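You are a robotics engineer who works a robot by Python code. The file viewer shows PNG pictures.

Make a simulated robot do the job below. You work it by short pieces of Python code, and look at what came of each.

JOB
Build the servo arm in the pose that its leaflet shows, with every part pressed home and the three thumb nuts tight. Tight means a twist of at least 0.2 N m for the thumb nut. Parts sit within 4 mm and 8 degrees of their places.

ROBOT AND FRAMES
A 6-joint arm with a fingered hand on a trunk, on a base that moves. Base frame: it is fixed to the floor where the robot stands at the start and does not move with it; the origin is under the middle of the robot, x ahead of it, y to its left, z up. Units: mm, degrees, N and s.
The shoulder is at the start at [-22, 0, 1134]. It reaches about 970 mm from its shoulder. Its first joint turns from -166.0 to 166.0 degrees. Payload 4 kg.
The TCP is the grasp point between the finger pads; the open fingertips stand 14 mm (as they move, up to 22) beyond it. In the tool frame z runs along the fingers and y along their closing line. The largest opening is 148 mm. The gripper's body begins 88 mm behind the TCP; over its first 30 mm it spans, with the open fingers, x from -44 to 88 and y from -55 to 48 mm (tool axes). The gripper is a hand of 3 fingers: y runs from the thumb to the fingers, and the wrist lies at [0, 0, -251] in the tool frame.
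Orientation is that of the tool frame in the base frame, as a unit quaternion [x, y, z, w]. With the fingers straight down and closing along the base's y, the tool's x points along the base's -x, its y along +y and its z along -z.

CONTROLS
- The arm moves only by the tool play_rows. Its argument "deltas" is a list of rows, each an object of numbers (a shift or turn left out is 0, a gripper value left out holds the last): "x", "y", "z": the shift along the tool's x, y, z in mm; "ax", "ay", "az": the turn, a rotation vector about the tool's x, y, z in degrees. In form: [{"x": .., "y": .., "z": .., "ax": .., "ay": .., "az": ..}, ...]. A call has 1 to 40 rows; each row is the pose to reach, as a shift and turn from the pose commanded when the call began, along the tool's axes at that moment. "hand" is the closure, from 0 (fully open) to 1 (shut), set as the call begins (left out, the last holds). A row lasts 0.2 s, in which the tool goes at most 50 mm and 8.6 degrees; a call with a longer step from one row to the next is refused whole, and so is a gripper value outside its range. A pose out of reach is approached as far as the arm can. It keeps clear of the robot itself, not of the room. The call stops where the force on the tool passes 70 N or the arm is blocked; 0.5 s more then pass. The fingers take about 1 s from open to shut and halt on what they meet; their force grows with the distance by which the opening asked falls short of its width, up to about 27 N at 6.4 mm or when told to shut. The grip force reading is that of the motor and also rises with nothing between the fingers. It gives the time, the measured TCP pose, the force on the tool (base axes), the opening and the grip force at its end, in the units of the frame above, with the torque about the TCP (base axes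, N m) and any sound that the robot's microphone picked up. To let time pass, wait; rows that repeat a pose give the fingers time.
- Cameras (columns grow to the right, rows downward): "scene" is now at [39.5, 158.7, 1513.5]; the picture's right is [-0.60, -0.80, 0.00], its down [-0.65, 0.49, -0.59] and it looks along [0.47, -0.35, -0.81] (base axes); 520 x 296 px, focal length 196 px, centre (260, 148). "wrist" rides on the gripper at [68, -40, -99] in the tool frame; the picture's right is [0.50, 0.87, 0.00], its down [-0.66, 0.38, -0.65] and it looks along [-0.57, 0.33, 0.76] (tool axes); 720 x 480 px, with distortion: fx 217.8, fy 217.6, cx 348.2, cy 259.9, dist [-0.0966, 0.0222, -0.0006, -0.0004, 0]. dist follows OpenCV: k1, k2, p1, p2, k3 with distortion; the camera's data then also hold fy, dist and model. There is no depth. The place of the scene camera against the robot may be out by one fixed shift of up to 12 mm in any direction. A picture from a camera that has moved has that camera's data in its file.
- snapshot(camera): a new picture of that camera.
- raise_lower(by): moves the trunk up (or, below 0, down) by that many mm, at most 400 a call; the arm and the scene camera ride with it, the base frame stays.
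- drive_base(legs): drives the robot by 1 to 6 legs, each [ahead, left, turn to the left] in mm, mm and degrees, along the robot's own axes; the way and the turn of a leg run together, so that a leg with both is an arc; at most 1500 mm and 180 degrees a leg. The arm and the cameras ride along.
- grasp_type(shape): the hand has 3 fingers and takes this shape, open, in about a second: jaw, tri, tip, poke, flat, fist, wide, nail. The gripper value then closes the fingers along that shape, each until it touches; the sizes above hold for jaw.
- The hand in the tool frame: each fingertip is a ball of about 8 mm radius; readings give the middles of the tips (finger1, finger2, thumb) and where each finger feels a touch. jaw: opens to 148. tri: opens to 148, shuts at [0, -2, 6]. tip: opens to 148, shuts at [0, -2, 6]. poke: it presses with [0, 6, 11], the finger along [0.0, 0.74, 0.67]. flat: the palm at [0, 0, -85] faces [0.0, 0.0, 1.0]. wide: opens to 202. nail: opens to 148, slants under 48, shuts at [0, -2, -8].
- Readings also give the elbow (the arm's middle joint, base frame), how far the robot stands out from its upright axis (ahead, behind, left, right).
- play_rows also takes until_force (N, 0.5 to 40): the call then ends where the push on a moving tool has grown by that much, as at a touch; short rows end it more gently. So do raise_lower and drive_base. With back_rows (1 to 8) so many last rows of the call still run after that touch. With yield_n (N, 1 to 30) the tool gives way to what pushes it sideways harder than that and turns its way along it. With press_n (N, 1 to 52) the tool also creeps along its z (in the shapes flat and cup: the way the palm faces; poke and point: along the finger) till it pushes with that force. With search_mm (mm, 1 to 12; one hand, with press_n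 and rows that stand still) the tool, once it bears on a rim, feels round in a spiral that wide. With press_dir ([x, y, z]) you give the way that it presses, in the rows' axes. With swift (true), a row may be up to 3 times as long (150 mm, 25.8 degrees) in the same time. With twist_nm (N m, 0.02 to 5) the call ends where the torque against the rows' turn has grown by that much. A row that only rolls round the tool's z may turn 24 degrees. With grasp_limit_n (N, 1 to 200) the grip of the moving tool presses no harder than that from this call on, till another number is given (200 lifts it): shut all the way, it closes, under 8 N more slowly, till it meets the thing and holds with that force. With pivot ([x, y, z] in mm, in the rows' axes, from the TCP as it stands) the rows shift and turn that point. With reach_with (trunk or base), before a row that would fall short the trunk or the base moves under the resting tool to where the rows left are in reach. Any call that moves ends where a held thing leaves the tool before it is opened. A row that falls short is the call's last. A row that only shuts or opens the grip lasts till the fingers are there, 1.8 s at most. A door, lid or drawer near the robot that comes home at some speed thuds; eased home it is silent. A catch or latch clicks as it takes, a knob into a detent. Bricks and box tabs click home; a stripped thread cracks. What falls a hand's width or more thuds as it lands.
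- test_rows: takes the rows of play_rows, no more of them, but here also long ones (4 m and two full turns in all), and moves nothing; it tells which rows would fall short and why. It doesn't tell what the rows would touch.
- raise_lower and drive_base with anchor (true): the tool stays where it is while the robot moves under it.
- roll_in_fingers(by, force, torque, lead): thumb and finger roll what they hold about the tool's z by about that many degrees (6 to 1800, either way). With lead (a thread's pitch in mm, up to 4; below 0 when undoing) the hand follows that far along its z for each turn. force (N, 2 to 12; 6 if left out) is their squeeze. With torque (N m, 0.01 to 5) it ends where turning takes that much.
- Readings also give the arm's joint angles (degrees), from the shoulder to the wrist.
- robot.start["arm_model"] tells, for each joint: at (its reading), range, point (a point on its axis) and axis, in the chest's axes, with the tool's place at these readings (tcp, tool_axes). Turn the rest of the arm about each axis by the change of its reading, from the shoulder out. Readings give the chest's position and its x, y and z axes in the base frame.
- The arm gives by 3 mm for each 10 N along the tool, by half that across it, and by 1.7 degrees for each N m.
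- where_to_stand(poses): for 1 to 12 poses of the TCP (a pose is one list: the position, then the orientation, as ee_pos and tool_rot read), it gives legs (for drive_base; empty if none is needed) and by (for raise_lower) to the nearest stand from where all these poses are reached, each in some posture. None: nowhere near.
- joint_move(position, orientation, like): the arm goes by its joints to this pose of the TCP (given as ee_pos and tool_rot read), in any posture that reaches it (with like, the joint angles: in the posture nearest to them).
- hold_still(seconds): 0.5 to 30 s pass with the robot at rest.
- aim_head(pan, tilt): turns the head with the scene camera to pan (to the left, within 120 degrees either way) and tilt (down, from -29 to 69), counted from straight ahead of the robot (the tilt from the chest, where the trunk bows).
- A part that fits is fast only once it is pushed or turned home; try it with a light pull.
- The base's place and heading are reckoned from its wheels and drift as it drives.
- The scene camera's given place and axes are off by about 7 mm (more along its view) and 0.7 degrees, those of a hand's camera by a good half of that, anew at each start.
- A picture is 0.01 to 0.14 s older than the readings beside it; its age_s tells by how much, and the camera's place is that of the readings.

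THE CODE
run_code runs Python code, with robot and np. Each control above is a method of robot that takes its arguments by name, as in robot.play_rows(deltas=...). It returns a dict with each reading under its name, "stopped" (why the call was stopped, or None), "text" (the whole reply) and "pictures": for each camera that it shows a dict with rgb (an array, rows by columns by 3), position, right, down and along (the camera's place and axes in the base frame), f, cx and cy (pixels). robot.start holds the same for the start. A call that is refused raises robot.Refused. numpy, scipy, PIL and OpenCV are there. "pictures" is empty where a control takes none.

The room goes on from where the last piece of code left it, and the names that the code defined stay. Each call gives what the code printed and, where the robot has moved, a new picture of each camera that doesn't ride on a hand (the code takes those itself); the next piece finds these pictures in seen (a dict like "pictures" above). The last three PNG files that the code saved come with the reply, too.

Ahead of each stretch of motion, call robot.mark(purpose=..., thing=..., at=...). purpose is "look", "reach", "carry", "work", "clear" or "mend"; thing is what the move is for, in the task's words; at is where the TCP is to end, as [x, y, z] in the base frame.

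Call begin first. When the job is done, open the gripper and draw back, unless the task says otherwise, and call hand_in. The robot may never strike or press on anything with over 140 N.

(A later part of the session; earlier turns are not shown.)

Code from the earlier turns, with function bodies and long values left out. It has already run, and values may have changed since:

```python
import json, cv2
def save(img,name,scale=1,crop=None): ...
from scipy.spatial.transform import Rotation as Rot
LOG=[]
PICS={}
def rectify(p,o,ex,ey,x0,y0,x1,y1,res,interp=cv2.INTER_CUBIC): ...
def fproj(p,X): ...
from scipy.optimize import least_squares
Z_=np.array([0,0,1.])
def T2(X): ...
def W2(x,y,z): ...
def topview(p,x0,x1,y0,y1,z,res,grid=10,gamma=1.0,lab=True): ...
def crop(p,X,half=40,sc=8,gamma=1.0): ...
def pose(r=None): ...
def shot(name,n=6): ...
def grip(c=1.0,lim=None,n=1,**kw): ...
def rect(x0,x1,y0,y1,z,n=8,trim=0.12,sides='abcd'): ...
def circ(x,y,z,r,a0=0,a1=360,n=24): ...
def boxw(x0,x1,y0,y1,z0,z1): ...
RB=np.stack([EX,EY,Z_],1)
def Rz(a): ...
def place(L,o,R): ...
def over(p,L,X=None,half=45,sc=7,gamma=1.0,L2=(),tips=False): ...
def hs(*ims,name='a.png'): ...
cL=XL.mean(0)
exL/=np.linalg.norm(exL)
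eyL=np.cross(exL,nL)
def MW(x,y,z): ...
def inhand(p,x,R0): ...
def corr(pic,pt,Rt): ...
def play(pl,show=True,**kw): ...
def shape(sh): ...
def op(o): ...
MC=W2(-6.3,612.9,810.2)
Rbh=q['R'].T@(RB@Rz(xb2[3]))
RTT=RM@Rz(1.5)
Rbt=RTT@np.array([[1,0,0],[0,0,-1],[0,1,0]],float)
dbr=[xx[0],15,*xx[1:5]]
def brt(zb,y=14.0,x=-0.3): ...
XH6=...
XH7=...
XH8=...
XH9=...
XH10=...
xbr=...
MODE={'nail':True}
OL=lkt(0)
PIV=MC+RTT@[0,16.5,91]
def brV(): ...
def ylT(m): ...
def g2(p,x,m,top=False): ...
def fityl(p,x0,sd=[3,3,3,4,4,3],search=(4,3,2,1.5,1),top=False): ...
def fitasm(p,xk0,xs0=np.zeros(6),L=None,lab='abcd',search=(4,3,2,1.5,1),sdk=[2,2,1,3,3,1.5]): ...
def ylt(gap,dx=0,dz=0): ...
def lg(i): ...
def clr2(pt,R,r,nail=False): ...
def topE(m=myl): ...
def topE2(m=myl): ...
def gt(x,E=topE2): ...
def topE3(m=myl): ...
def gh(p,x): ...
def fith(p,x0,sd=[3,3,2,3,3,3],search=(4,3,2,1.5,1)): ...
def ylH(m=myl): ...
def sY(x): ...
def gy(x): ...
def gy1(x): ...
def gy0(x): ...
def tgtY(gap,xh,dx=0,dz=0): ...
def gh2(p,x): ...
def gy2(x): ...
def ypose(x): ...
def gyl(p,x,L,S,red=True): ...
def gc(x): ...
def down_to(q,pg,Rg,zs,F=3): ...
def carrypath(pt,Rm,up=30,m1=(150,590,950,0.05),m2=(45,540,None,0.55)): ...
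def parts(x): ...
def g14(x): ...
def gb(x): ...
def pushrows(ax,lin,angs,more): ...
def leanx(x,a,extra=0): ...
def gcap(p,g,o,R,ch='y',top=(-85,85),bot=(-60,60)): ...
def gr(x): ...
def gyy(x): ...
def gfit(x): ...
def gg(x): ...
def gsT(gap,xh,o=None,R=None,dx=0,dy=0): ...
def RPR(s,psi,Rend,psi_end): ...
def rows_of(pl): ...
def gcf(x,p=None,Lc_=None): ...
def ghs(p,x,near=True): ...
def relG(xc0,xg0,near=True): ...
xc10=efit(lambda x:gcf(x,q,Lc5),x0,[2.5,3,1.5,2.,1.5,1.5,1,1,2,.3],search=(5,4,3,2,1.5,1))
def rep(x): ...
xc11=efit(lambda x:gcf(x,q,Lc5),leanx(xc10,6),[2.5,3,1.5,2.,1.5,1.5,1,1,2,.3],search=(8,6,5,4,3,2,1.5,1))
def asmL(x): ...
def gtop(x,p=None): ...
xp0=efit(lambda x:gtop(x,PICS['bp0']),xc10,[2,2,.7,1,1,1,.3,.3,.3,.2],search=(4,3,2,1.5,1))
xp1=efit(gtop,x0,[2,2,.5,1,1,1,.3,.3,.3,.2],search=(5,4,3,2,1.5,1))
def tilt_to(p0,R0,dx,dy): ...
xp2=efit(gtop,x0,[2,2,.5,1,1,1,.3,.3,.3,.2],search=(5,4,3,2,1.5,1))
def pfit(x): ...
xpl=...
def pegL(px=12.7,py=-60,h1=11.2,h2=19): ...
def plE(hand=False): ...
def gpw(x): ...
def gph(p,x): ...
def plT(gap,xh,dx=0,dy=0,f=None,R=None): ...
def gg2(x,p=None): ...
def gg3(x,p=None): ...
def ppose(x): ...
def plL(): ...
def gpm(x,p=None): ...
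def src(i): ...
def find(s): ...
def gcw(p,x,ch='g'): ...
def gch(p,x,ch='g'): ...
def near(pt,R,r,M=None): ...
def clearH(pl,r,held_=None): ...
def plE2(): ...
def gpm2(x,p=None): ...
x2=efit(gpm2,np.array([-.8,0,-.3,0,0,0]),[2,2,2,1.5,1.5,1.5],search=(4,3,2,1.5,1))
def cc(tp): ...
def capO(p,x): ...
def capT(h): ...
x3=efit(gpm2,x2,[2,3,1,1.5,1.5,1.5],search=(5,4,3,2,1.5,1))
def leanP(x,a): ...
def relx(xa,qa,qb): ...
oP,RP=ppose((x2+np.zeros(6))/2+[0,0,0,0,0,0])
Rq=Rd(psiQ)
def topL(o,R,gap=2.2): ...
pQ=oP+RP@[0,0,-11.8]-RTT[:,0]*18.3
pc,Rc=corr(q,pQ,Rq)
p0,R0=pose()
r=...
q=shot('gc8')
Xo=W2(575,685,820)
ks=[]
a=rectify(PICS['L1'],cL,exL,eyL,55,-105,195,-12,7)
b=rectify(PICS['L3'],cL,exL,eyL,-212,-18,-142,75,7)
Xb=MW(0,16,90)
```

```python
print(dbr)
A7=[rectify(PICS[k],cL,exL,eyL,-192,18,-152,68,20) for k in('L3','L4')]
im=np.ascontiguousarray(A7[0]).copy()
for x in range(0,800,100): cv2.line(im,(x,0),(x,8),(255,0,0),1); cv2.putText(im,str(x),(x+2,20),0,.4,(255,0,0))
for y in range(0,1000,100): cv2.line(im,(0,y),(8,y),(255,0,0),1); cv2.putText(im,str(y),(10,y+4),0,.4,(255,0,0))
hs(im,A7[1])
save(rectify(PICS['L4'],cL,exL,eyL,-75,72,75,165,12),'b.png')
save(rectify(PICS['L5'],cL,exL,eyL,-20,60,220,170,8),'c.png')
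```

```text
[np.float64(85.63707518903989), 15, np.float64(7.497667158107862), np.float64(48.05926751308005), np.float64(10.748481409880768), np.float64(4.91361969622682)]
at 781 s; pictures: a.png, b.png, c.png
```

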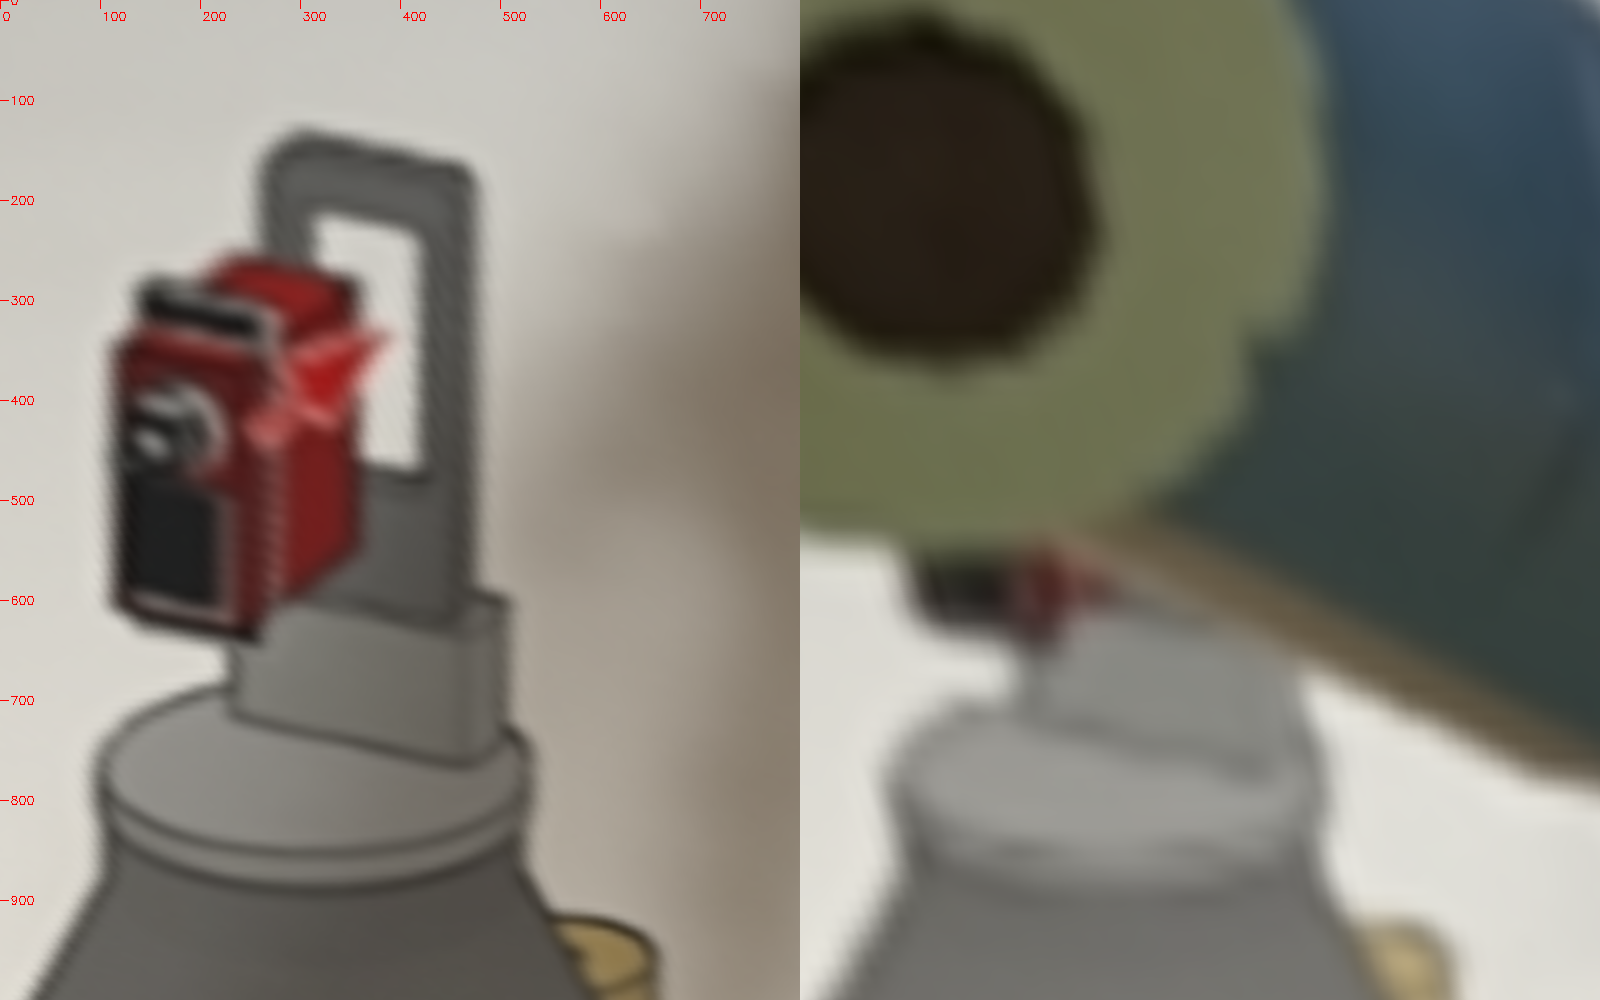

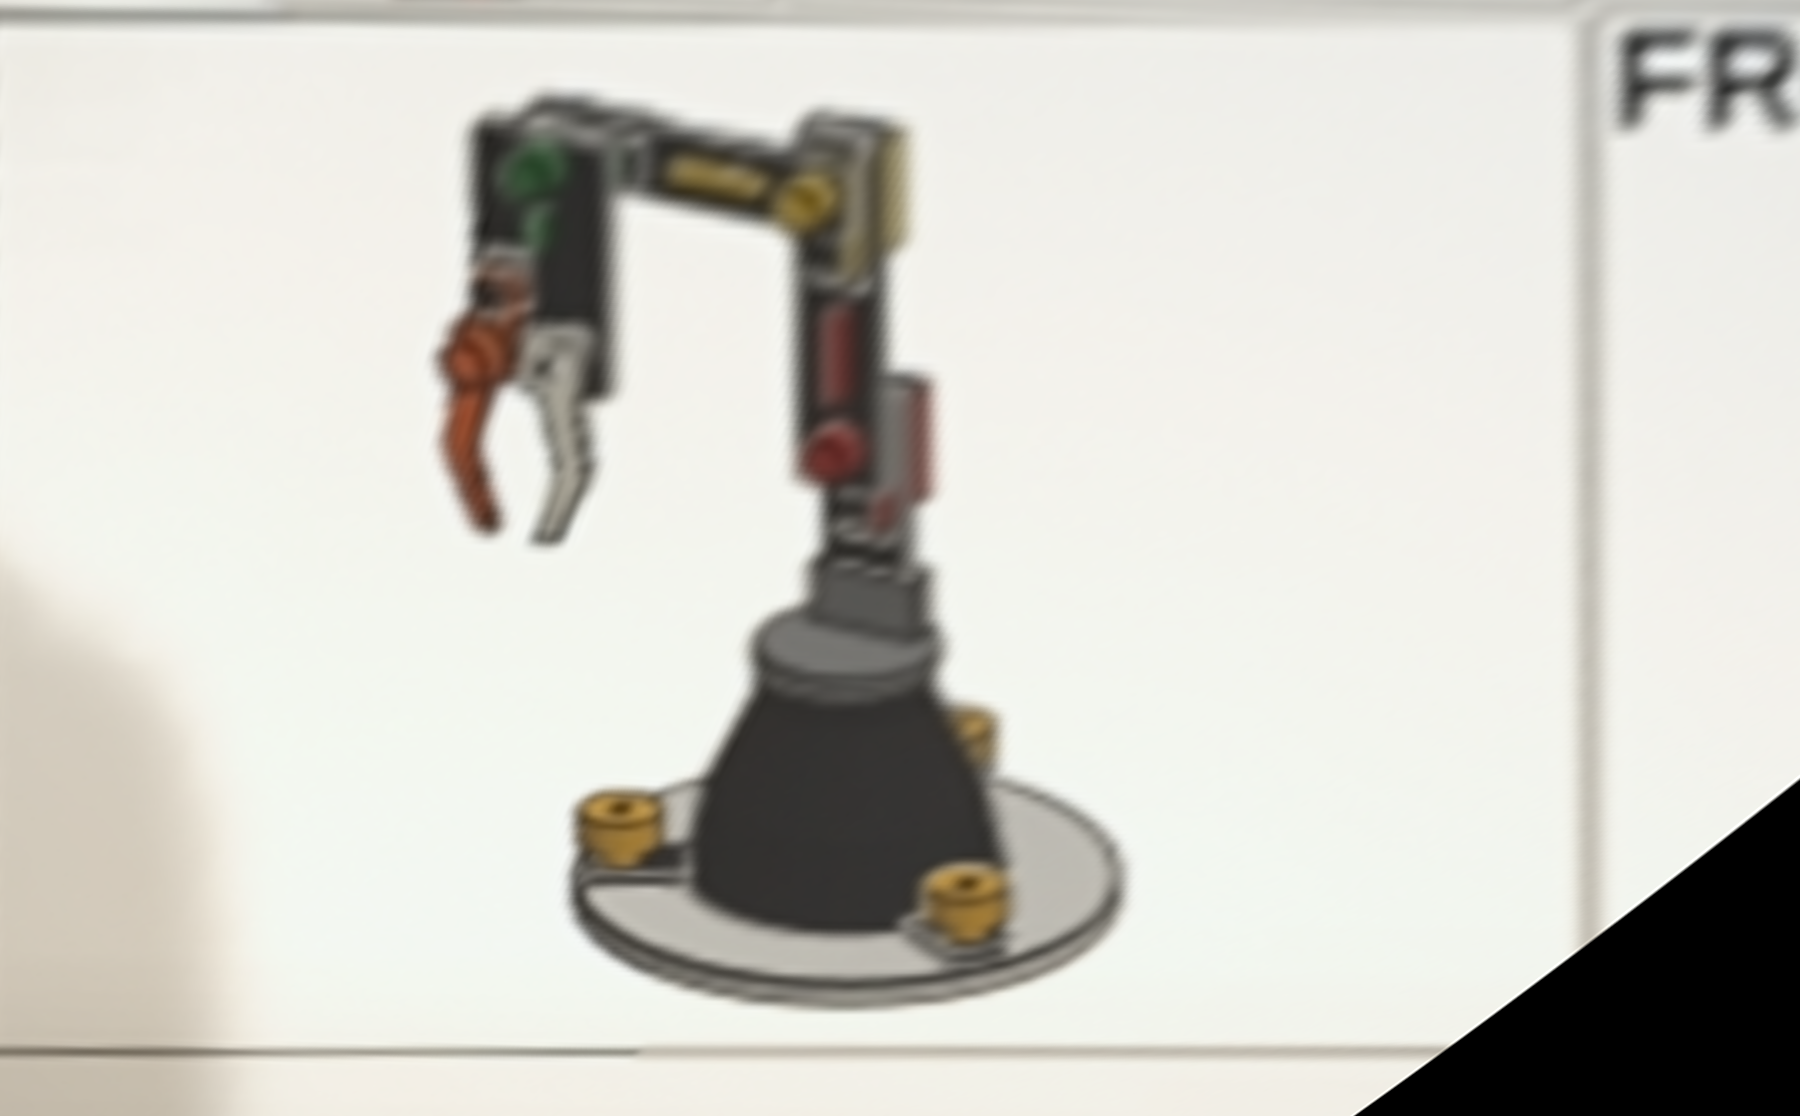

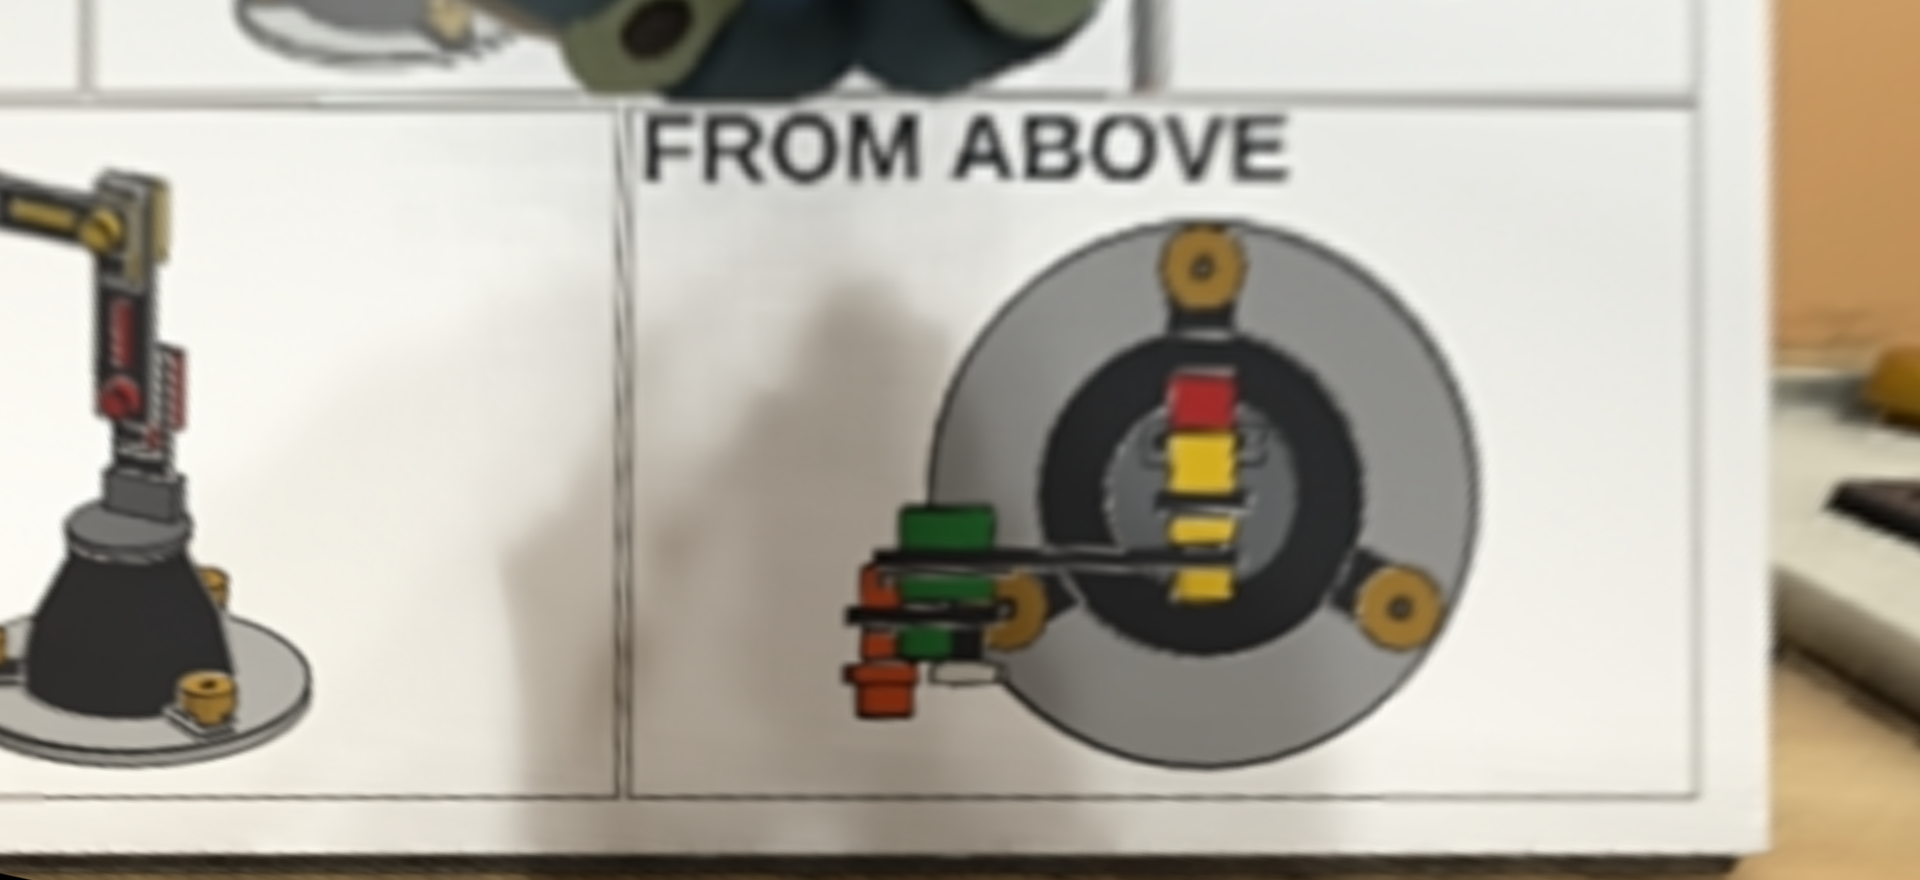

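```python
p=PICS['br11']; print(RTT.T@(p['position']-MC), xbr)
Lb,Wb,bw0,bw1,bww,bt=dbr
def brFull(): return boxw(-Wb,Wb,-Lb,0,-bt,0)+rect(-bww,bww,-bw1,-bw0,0,2,0)+rect(-bww,bww,-bw1,-bw0,-bt,2,0)
ob=brt(81.5)+RTT@xbr[:3]; Rb_=Rot.from_rotvec(RTT@xbr[3:],degrees=True).as_matrix()@Rbt
Lt_=place(boxw(-19,19,10,23,81,100.7)+[circ(0,0,81,30,n=40),circ(0,0,74.5,30,n=40)],MC,RTT)
hs(over(p,place(brFull(),ob,Rb_)+Lt_,X=MW(0,10,120),half=125,sc=4,gamma=.7),crop(p,MW(0,10,120),125,4,.7)[0])
print([ (k,(RTT.T@(PICS[k]['position']-MC)).round()) for k in PICS if k[:3] in('red','br7','br8','br9','br1','br6','rc3','rc1')])
```

```text
[   9.66 -112.18   85.65] [ 0.63  0.74  0.34  3.42  0.2  -0.65]
[('br1', array([453., 232., 105.])), ('br6', array([  2., -82.,  82.])), ('br7', array([  4., -81.,  80.])), ('br8', array([  3., -82.,  84.])), ('br9', array([  4., -82.,  87.])), ('br10', array([  5., -81.,  78.])), ('br11', array([  10., -112.,   86.])), ('red0', array([523., 192., 158.])), ('red1', array([524., 191., 126.])), ('red2', array([524., 191., 126.])), ('red3', array([  30., -138.,   82.])), ('red4', array([  26., -122.,   79.])), ('red5', array([ 20., -95.,  80.])), ('red6', array([  34., -140.,  101.])), ('rc1', array([259.,   1.,  87.])), ('rc3', array([  61., -121.,  109.])), ('rc10', array([  58., -102.,  107.])), ('rc11', array([  69., -146.,  131.]))]
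at 781 s; pictures: a.png
```

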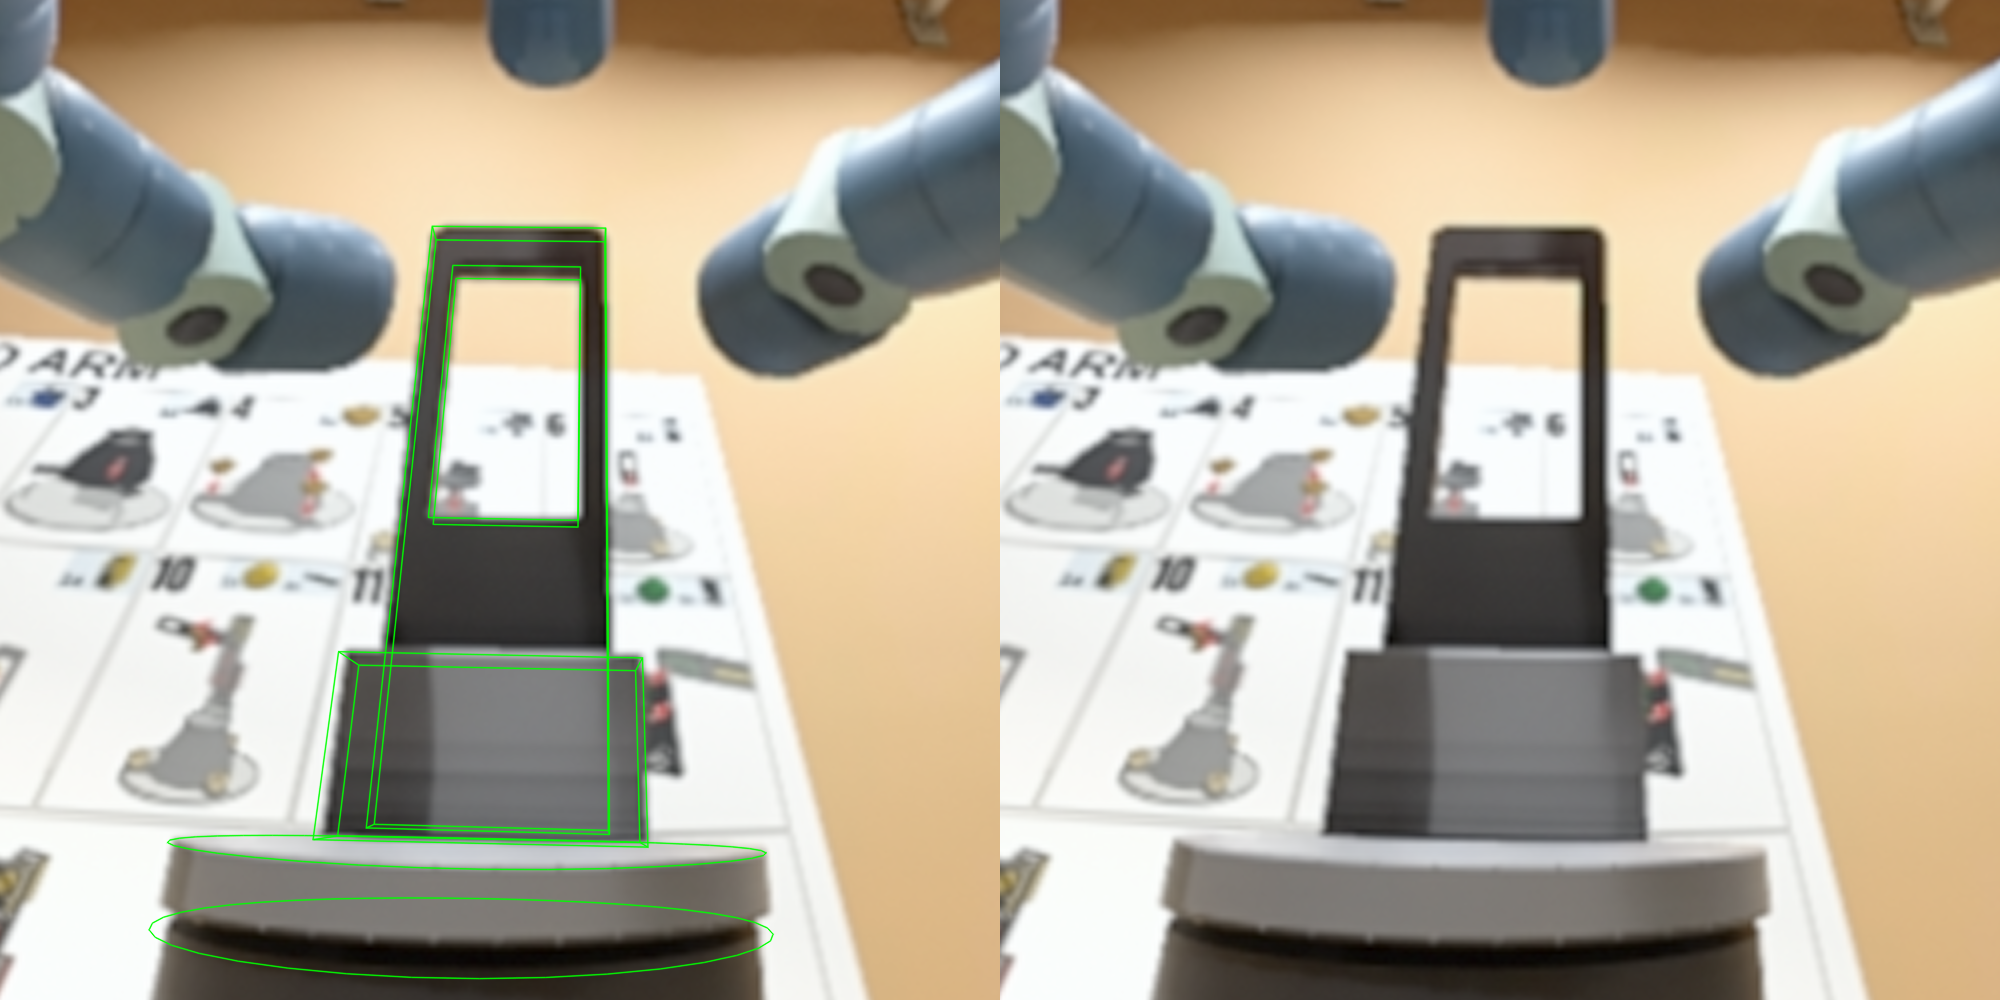

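```python
def lproj(X,c):
    az,el,s,cx,cy,k=c[:6]; az=np.radians(az);el=np.radians(el)
    r_=np.array([np.cos(az),np.sin(az),0]); t_v=np.array([np.sin(az)*np.cos(el),-np.cos(az)*np.cos(el),np.sin(el)]); u_=np.cross(t_v,r_)
    Y=np.atleast_2d(X)-[0,0,110]; w=1/(1-k*1e-3*(Y@t_v)); return np.c_[cx+s*w*(Y@r_),cy-s*w*(Y@u_)]
def lmodel(dz,zt=81.3,zb=101.1):
    top=81.8+Lb+dz
    def B(L): return [np.c_[l[:,0],14-l[:,2],top+l[:,1]] for l in L]
    return dict(disc=[circ(0,0,zt,30,n=60),circ(0,0,zt-5.2,30,200,380,40)],block=boxw(-18.6,18.6,10,23,zt,zb),br=B(brFull()),line=[np.array([[-15,14,zb],[15,14,zb],[15,19,zb]])])
def ldist(c,L,pt):
    best=1e9
    for l in L:
        P=lproj(l,c)
        for a,b in zip(P[:-1],P[1:]):
            t=np.clip((pt-a)@(b-a)/((b-a)@(b-a)+1e-9),0,1); d=a+t*(b-a)-pt
            if np.linalg.norm(d)<abs(best): best=np.linalg.norm(d)
    return best
G=cv2.GaussianBlur(A7[0].astype(np.float32).mean(2),(0,0),2)
def darkline(x,y0,y1): 
    v=G[y0:y1,x-3:x+4].mean(1); return y0+int(v.argmin()),
for nm,x,y0,y1 in (('disc front',315,835,870),('disc low',320,872,905),('block bottom',280,705,745),('block bottom',430,740,780),('bracket line',340,590,630),('bracket line',430,605,645),('win bottom',395,455,500),('top',340,125,165),('top',430,140,180),('win top',360,195,235),('block back top',492,580,620)):
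    print(nm,x,darkline(x,y0,y1),G[y0:y1:4,x].round().astype(int))
def res(c):
    dz=c[6];top=81.8+Lb+dz; zt,zb=81.3,101.1; out=[]
    def online(a,b,pt):
        A,B=lproj(np.array([a,b],float),c); n=np.array([-(B-A)[1],(B-A)[0]]);n/=np.linalg.norm(n); return (np.array(pt)-A)@n
    D=lproj(circ(0,0,zt,30,n=361),c)
    out+=[D[:,0].min()-100,D[:,0].max()-527,D[:,1].max()-853]
    out+=[online((-19,10,zt),(19,10,zt),p_) for p_ in((280,727),(430,760))]
    out+=[online((-19,14,zb),(19,14,zb),p_) for p_ in((340,609),(430,625))]
    out+=[online((-19,19,top),(19,19,top),p_) for p_ in((340,144),(430,160))]
    out+=[online((-19,14,top-bw0),(19,14,top-bw0),(360,216)),online((-19,19,top-bw1),(19,19,top-bw1),(395,475))]
    out+=[online((15,19,110),(15,19,160),(471,300)),online((-15,14,110),(-15,14,160),(266,220)),online((-18.6,10,82),(-18.6,10,100),(234,690)),online((18.6,23,82),(18.6,23,100),(505,660))]
    out+=[(c[5]-2)/1.0]
    return np.array(out)
z=least_squares(res,[28,23,7,313,580,2,0]); print(z.x.round(2),z.fun.round(1))
ims=[]
for dz in (0,z.x[6]):
    im=np.ascontiguousarray(A7[0]).copy()
    for k_,L in lmodel(dz).items():
        for l in L: cv2.polylines(im,[(lproj(l,z.x)*16).astype(np.int32)],False,(0,255,0),1,cv2.LINE_AA,4)
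    ims.append(im)
hs(*ims)
```

```text
disc front 315 (853,) [126 123 116 104  93  93 100 109 114]
disc low 320 (892,) [114 108  97  83  72  67  70  75  80]
block bottom 280 (726,) [119 118 116 109 100  93  95 107 122 130]
block bottom 430 (758,) [100  99  95  88  80  79  87  98 106 111]
bracket line 340 (597,) [ 85  83  82  83  86  91  98 107 113 115]
bracket line 430 (620,) [74 72 70 69 69 71 76 85 93 99]
win bottom 395 (480,) [196 181 154 123  95  76  71  72  76  78  78  80]
top 340 (152,) [198 183 158 129 100  82  73  71  75  80]
top 430 (171,) [201 197 186 171 147 118  94  79  76  79]
win top 360 (206,) [ 91  89  87  85  92 105 127 154 178 197]
block back top 492 (601,) [158 147 130 105  82  70  72  79  83  85]
[ 28.57  21.94   7.09 313.2  582.21   0.84   0.88] [ 2.4 -2.9  1.3 -3.8 -2.8  5.2  2.8 -1.5 -1.4  3.  -0.1 -0.8 -1.3  1.   0.7 -1.2]
at 781 s; pictures: a.png
```

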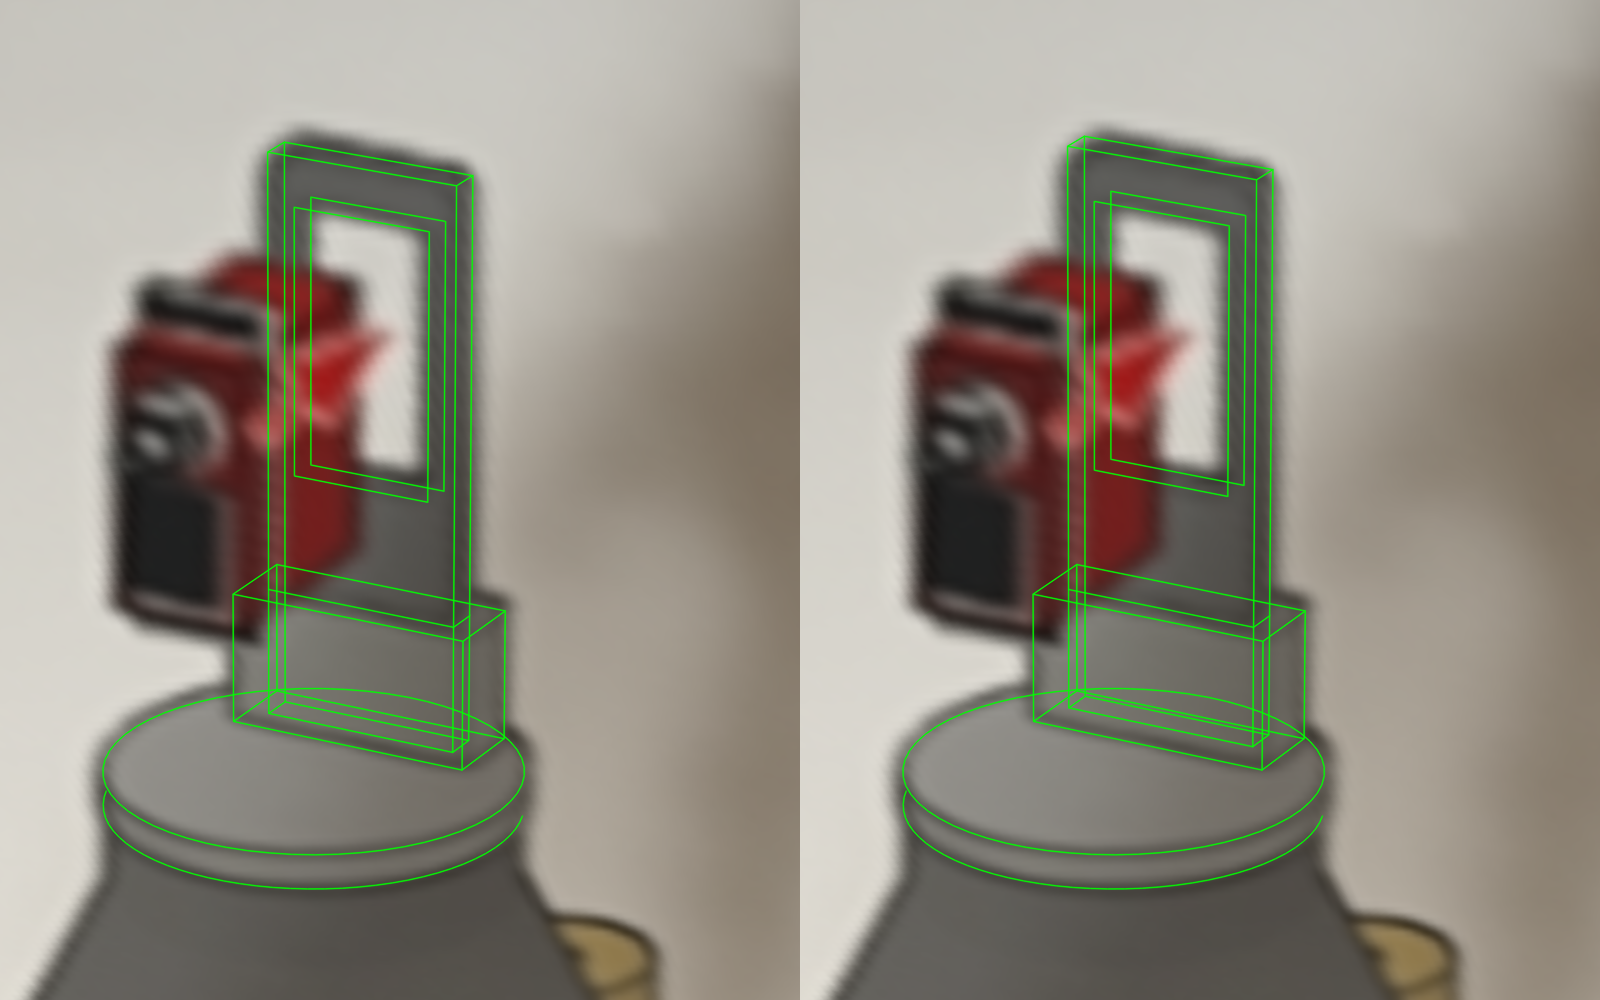

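```python
for k,X in (('br6',XH6),('br7',XH7),('br8',XH8),('br9',XH9),('br10',XH10)):
    o_,R_=inhand(PICS[k],X,Rbh); print(k,'tongue',RTT.T@(o_+R_@[0,-dbr[0],-2.5]-MC),Rot.from_matrix(RTT.T@R_@Rbt.T@RTT).as_rotvec(degrees=True))
for n_,x in (('bp0',xp0),('bp1',xp1),('bp2',xp2),('rest',xc10),('push',xc11)): print(n_,end=' ');rep(x)
print(LOG[225]['text']);print(LOG[227]['text']);print(LOG[230]['text'])
hs(*[crop(PICS[k],MW(0,10,120),110,2.9,.7)[0] for k in('br6','br7','br10')])
```

```text
br6 tongue [-0.17 18.36 81.08] [ 0.39 -0.26 -0.47]
br7 tongue [-0.43 17.96 82.11] [ 0.12  0.06 -1.82]
br8 tongue [-0.52 18.46 82.28] [ 1.35 -0.29 -0.72]
br9 tongue [ 0.97 19.27 83.52] [ 1.8  -0.41 -0.87]
br10 tongue [-0.59 18.3  81.72] [ 0.72  0.19 -0.55]
bp0 yellow hole [-12.16 -23.94 242.95] red hole [ -2.41  -0.8  149.32] red rot [ 3.69 -5.57 -1.58] yellow rot [ 3.31 -4.11 -1.25]
bp1 yellow hole [ -8.44 -21.64 244.62] red hole [ -1.02  -3.05 149.72] red rot [ 0.72 -4.32 -0.74] yellow rot [ 0.15 -2.67 -0.39]
bp2 yellow hole [ -3.63 -22.08 245.37] red hole [  1.36  -4.03 150.19] red rot [ 0.32 -2.78 -1.2 ] yellow rot [-0.31 -1.13 -0.82]
rest yellow hole [-10.89 -24.58 242.06] red hole [ -3.03  -5.67 147.35] red rot [ 1.28 -4.33 -2.16] yellow rot [ 0.92 -2.93 -1.89]
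push yellow hole [-10.73  -9.52 245.87] red hole [ -3.15   0.02 149.76] red rot [-4.24 -4.12 -3.02] yellow rot [-2.69 -2.66 -3.09]
time_s: 456.5
ee_pos: [622.7, -76.4, 962.2]
tool_rot: [0.265, 0.671, 0.1, 0.685]
wrist_force: [0.4, -0.8, 3.3]
torque: [0.04, -0.08, -0.02]
opening: 33.5
grip_force: 11.8
shape: tip
fingertips: [[19.6, 11.7, 5.0], [-17.2, 10.0, 4.9], [0.7, -22.4, 4.4]]
touch: [[17.5, 6.5, 5.1], [-13.7, 7.1, 4.5], [2.8, -18.5, 5.4]]
joint angles: [-56.0, 51.3, 0.0, 122.6, -118.7, 91.9, 115.1]
elbow: [370.3, -80.5, 1313.5]
joints allow a turn about the tool's z of: [50.0, -280.0]
trunk travel left (down, up): [-283.0, 34.0]
robot x, y, heading: [159.7, -317.7, -7.6]
stands out: [445.0, 273.0, 373.0, 260.0]
chest position: [108.0, -308.4, 1137.6]
chest axes: [[0.9834, -0.1323, -0.1241], [0.1334, 0.9911, 0.0001], [0.123, -0.0167, 0.9923]]
head pan, tilt: [-37.1, 54.0]
time_s: 459.6
ee_pos: [622.9, -76.9, 961.1]
tool_rot: [0.26, 0.668, 0.097, 0.691]
wrist_force: [0.3, -3.1, 16.5]
mean force: [-0.11, -1.81, 14.57]
torque: [-0.24, -0.07, 0.04]
opening: 32.1
grip_force: 24.8
shape: tip
fingertips: [[17.0, 14.6, 4.1], [-17.1, 10.5, 5.2], [0.3, -20.7, 4.1]]
touch: [[15.0, 10.2, 4.1], [-13.1, 8.0, 4.8], [2.5, -17.1, 3.4]]
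joint angles: [-55.9, 52.1, 0.0, 122.1, -118.7, 92.7, 114.8]
elbow: [373.0, -79.5, 1307.9]
joints allow a turn about the tool's z of: [50.0, -280.0]
trunk travel left (down, up): [-282.0, 35.0]
robot x, y, heading: [159.7, -317.7, -7.6]
stands out: [444.0, 273.0, 374.0, 260.0]
chest position: [107.1, -309.9, 1137.8]
chest axes: [[0.9835, -0.1323, -0.1235], [0.1334, 0.9911, 0.0008], [0.1223, -0.0173, 0.9923]]
head pan, tilt: [-37.1, 54.0]
time_s: 464.4
ee_pos: [622.7, -79.1, 961.0]
tool_rot: [0.26, 0.665, 0.095, 0.693]
wrist_force: [-0.5, -6.4, 30.9]
mean force: [-0.82, -4.09, 25.49]
torque: [-0.42, -0.08, -0.01]
opening: 31.7
grip_force: 27.3
shape: tip
fingertips: [[14.5, 15.9, 3.8], [-16.8, 10.8, 4.3], [0.7, -19.6, 4.2]]
touch: [[13.7, 12.1, 3.4], [-12.9, 8.5, 4.2], [1.9, -16.3, 4.7]]
joint angles: [-55.8, 52.5, 0.0, 121.8, -118.8, 93.1, 114.8]
elbow: [377.2, -78.7, 1306.4]
joints allow a turn about the tool's z of: [50.0, -280.0]
trunk travel left (down, up): [-282.0, 35.0]
robot x, y, heading: [159.7, -317.7, -7.6]
stands out: [444.0, 273.0, 373.0, 260.0]
chest position: [106.3, -310.6, 1137.1]
chest axes: [[0.9836, -0.1322, -0.1227], [0.1334, 0.9911, 0.0015], [0.1214, -0.0179, 0.9924]]
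head pan, tilt: [-37.1, 54.0]
at 781 s; pictures: a.png
```

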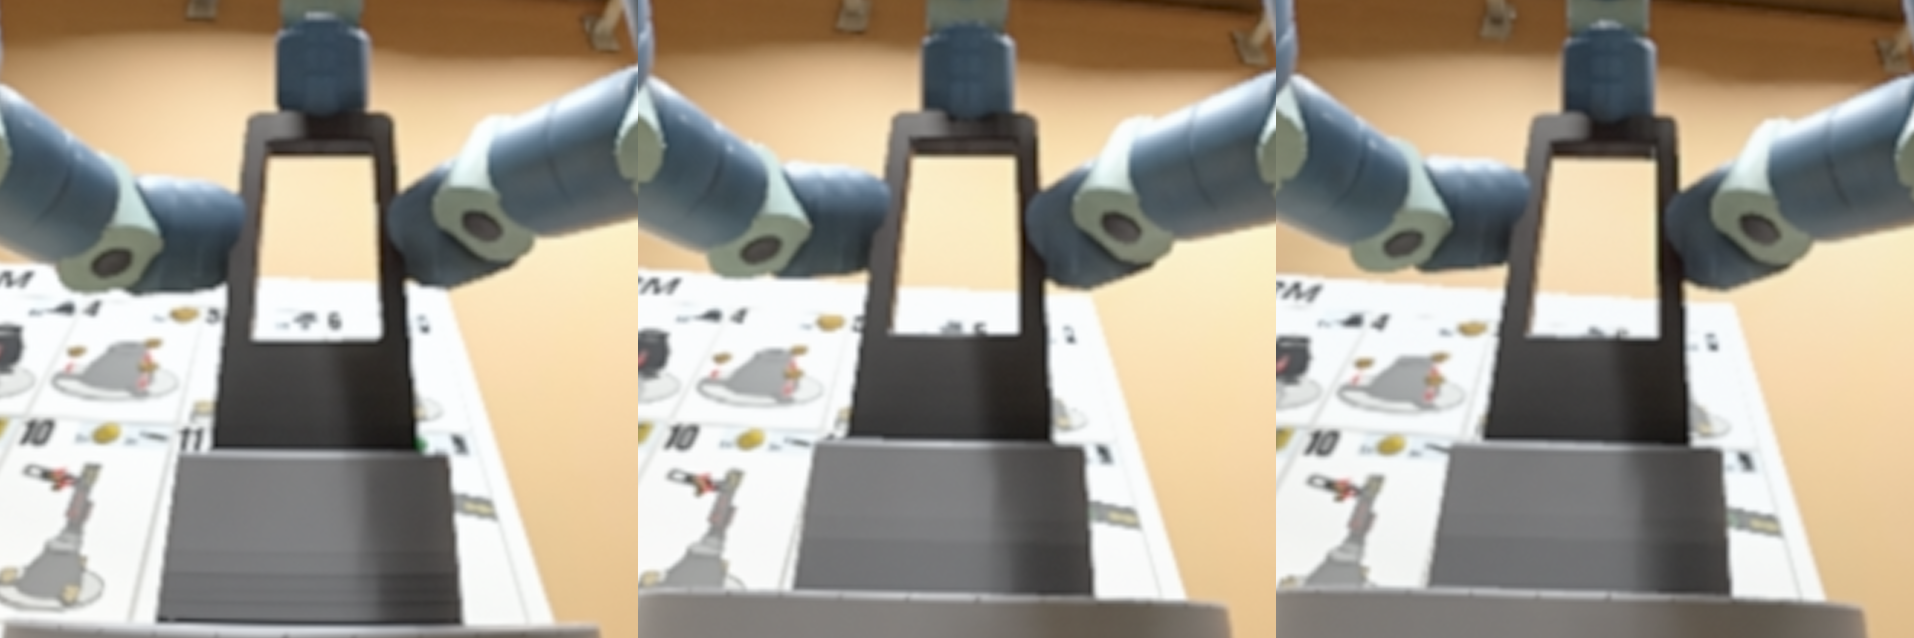

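```python
for i in (317,318,322,323): print(LOG[i]['fingertips'],[l for l in LOG[i]['text'].split('\n') if l.startswith('touch')])
def pegM(px=13,py=-59.7,h1=11.2,h2=18,ch=1.0,rb=6.5,a=4): return [circ(px,py,0,rb),circ(px,py,h1,rb)]+rect(px-a,px+a,py-a,py+a,h1,2,0)+rect(px-a,px+a,py-a,py+a,h2-ch,2,0)+rect(px-a+ch,px+a-ch,py-a+ch,py+a-ch,h2,2,0)
oT,RT_=W2(*xpl[:3]),RB@Rz(xpl[3])
V=[(PICS['yc0'],oT,RT_),(PICS['rl0'],oT,RT_),(PICS['gc3'],*ppose(x3)),(PICS['gc2'],*ppose(x2))]
def pv(L,X=(13,-59.7,10),hf=(26,22,35,30)):
    return np.vstack([np.hstack([over(p,place(LL,o,R),X=o+R@X,half=h,sc=245/h,gamma=.55)[:488,:488] for (p,o,R),h in zip(V,hf)]) for LL in (L,[])])
save(pv(pegM()),'a.png')
hs(over(PICS['gs1'],[],X=PICS['gs1']['tcp'],half=80,sc=6,tips=True),over(PICS['gs3'],[],X=PICS['gs3']['tcp'],half=80,sc=6,tips=True),name='b.png')
```

```text
[[6.6, 8.8, 2.3], [-6.7, 7.9, 2.4], [-0.6, -17.9, 6.1]] ['touch: [[5.1, 4.4, 5.4], [-4.6, 3.8, 4.5], [-0.1, -11.9, 4.9]]']
[[5.9, 8.1, 1.7], [-6.7, 7.9, 2.4], [-0.6, -17.9, 6.1]] ['touch: [[2.9, 3.3, 3.8], [-3.9, 3.8, 4.5], [-0.5, -12.2, 5.3]]']
[[5.9, 8.1, 1.7], [-6.3, 8.3, 1.6], [-0.6, -17.9, 6.1]] ['touch: [[3.1, 4.1, 4.1], [-3.1, 3.8, 4.8], [-0.3, -13.7, 5.8]]']
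[[5.9, 8.1, 1.7], [-6.3, 8.3, 1.6], [-0.6, -17.9, 6.1]] ['touch: [[4.8, 4.5, 4.4], [-4.4, 4.2, 3.9], [0.1, -13.7, 7.1]]']
at 781 s; pictures: a.png, b.png
```

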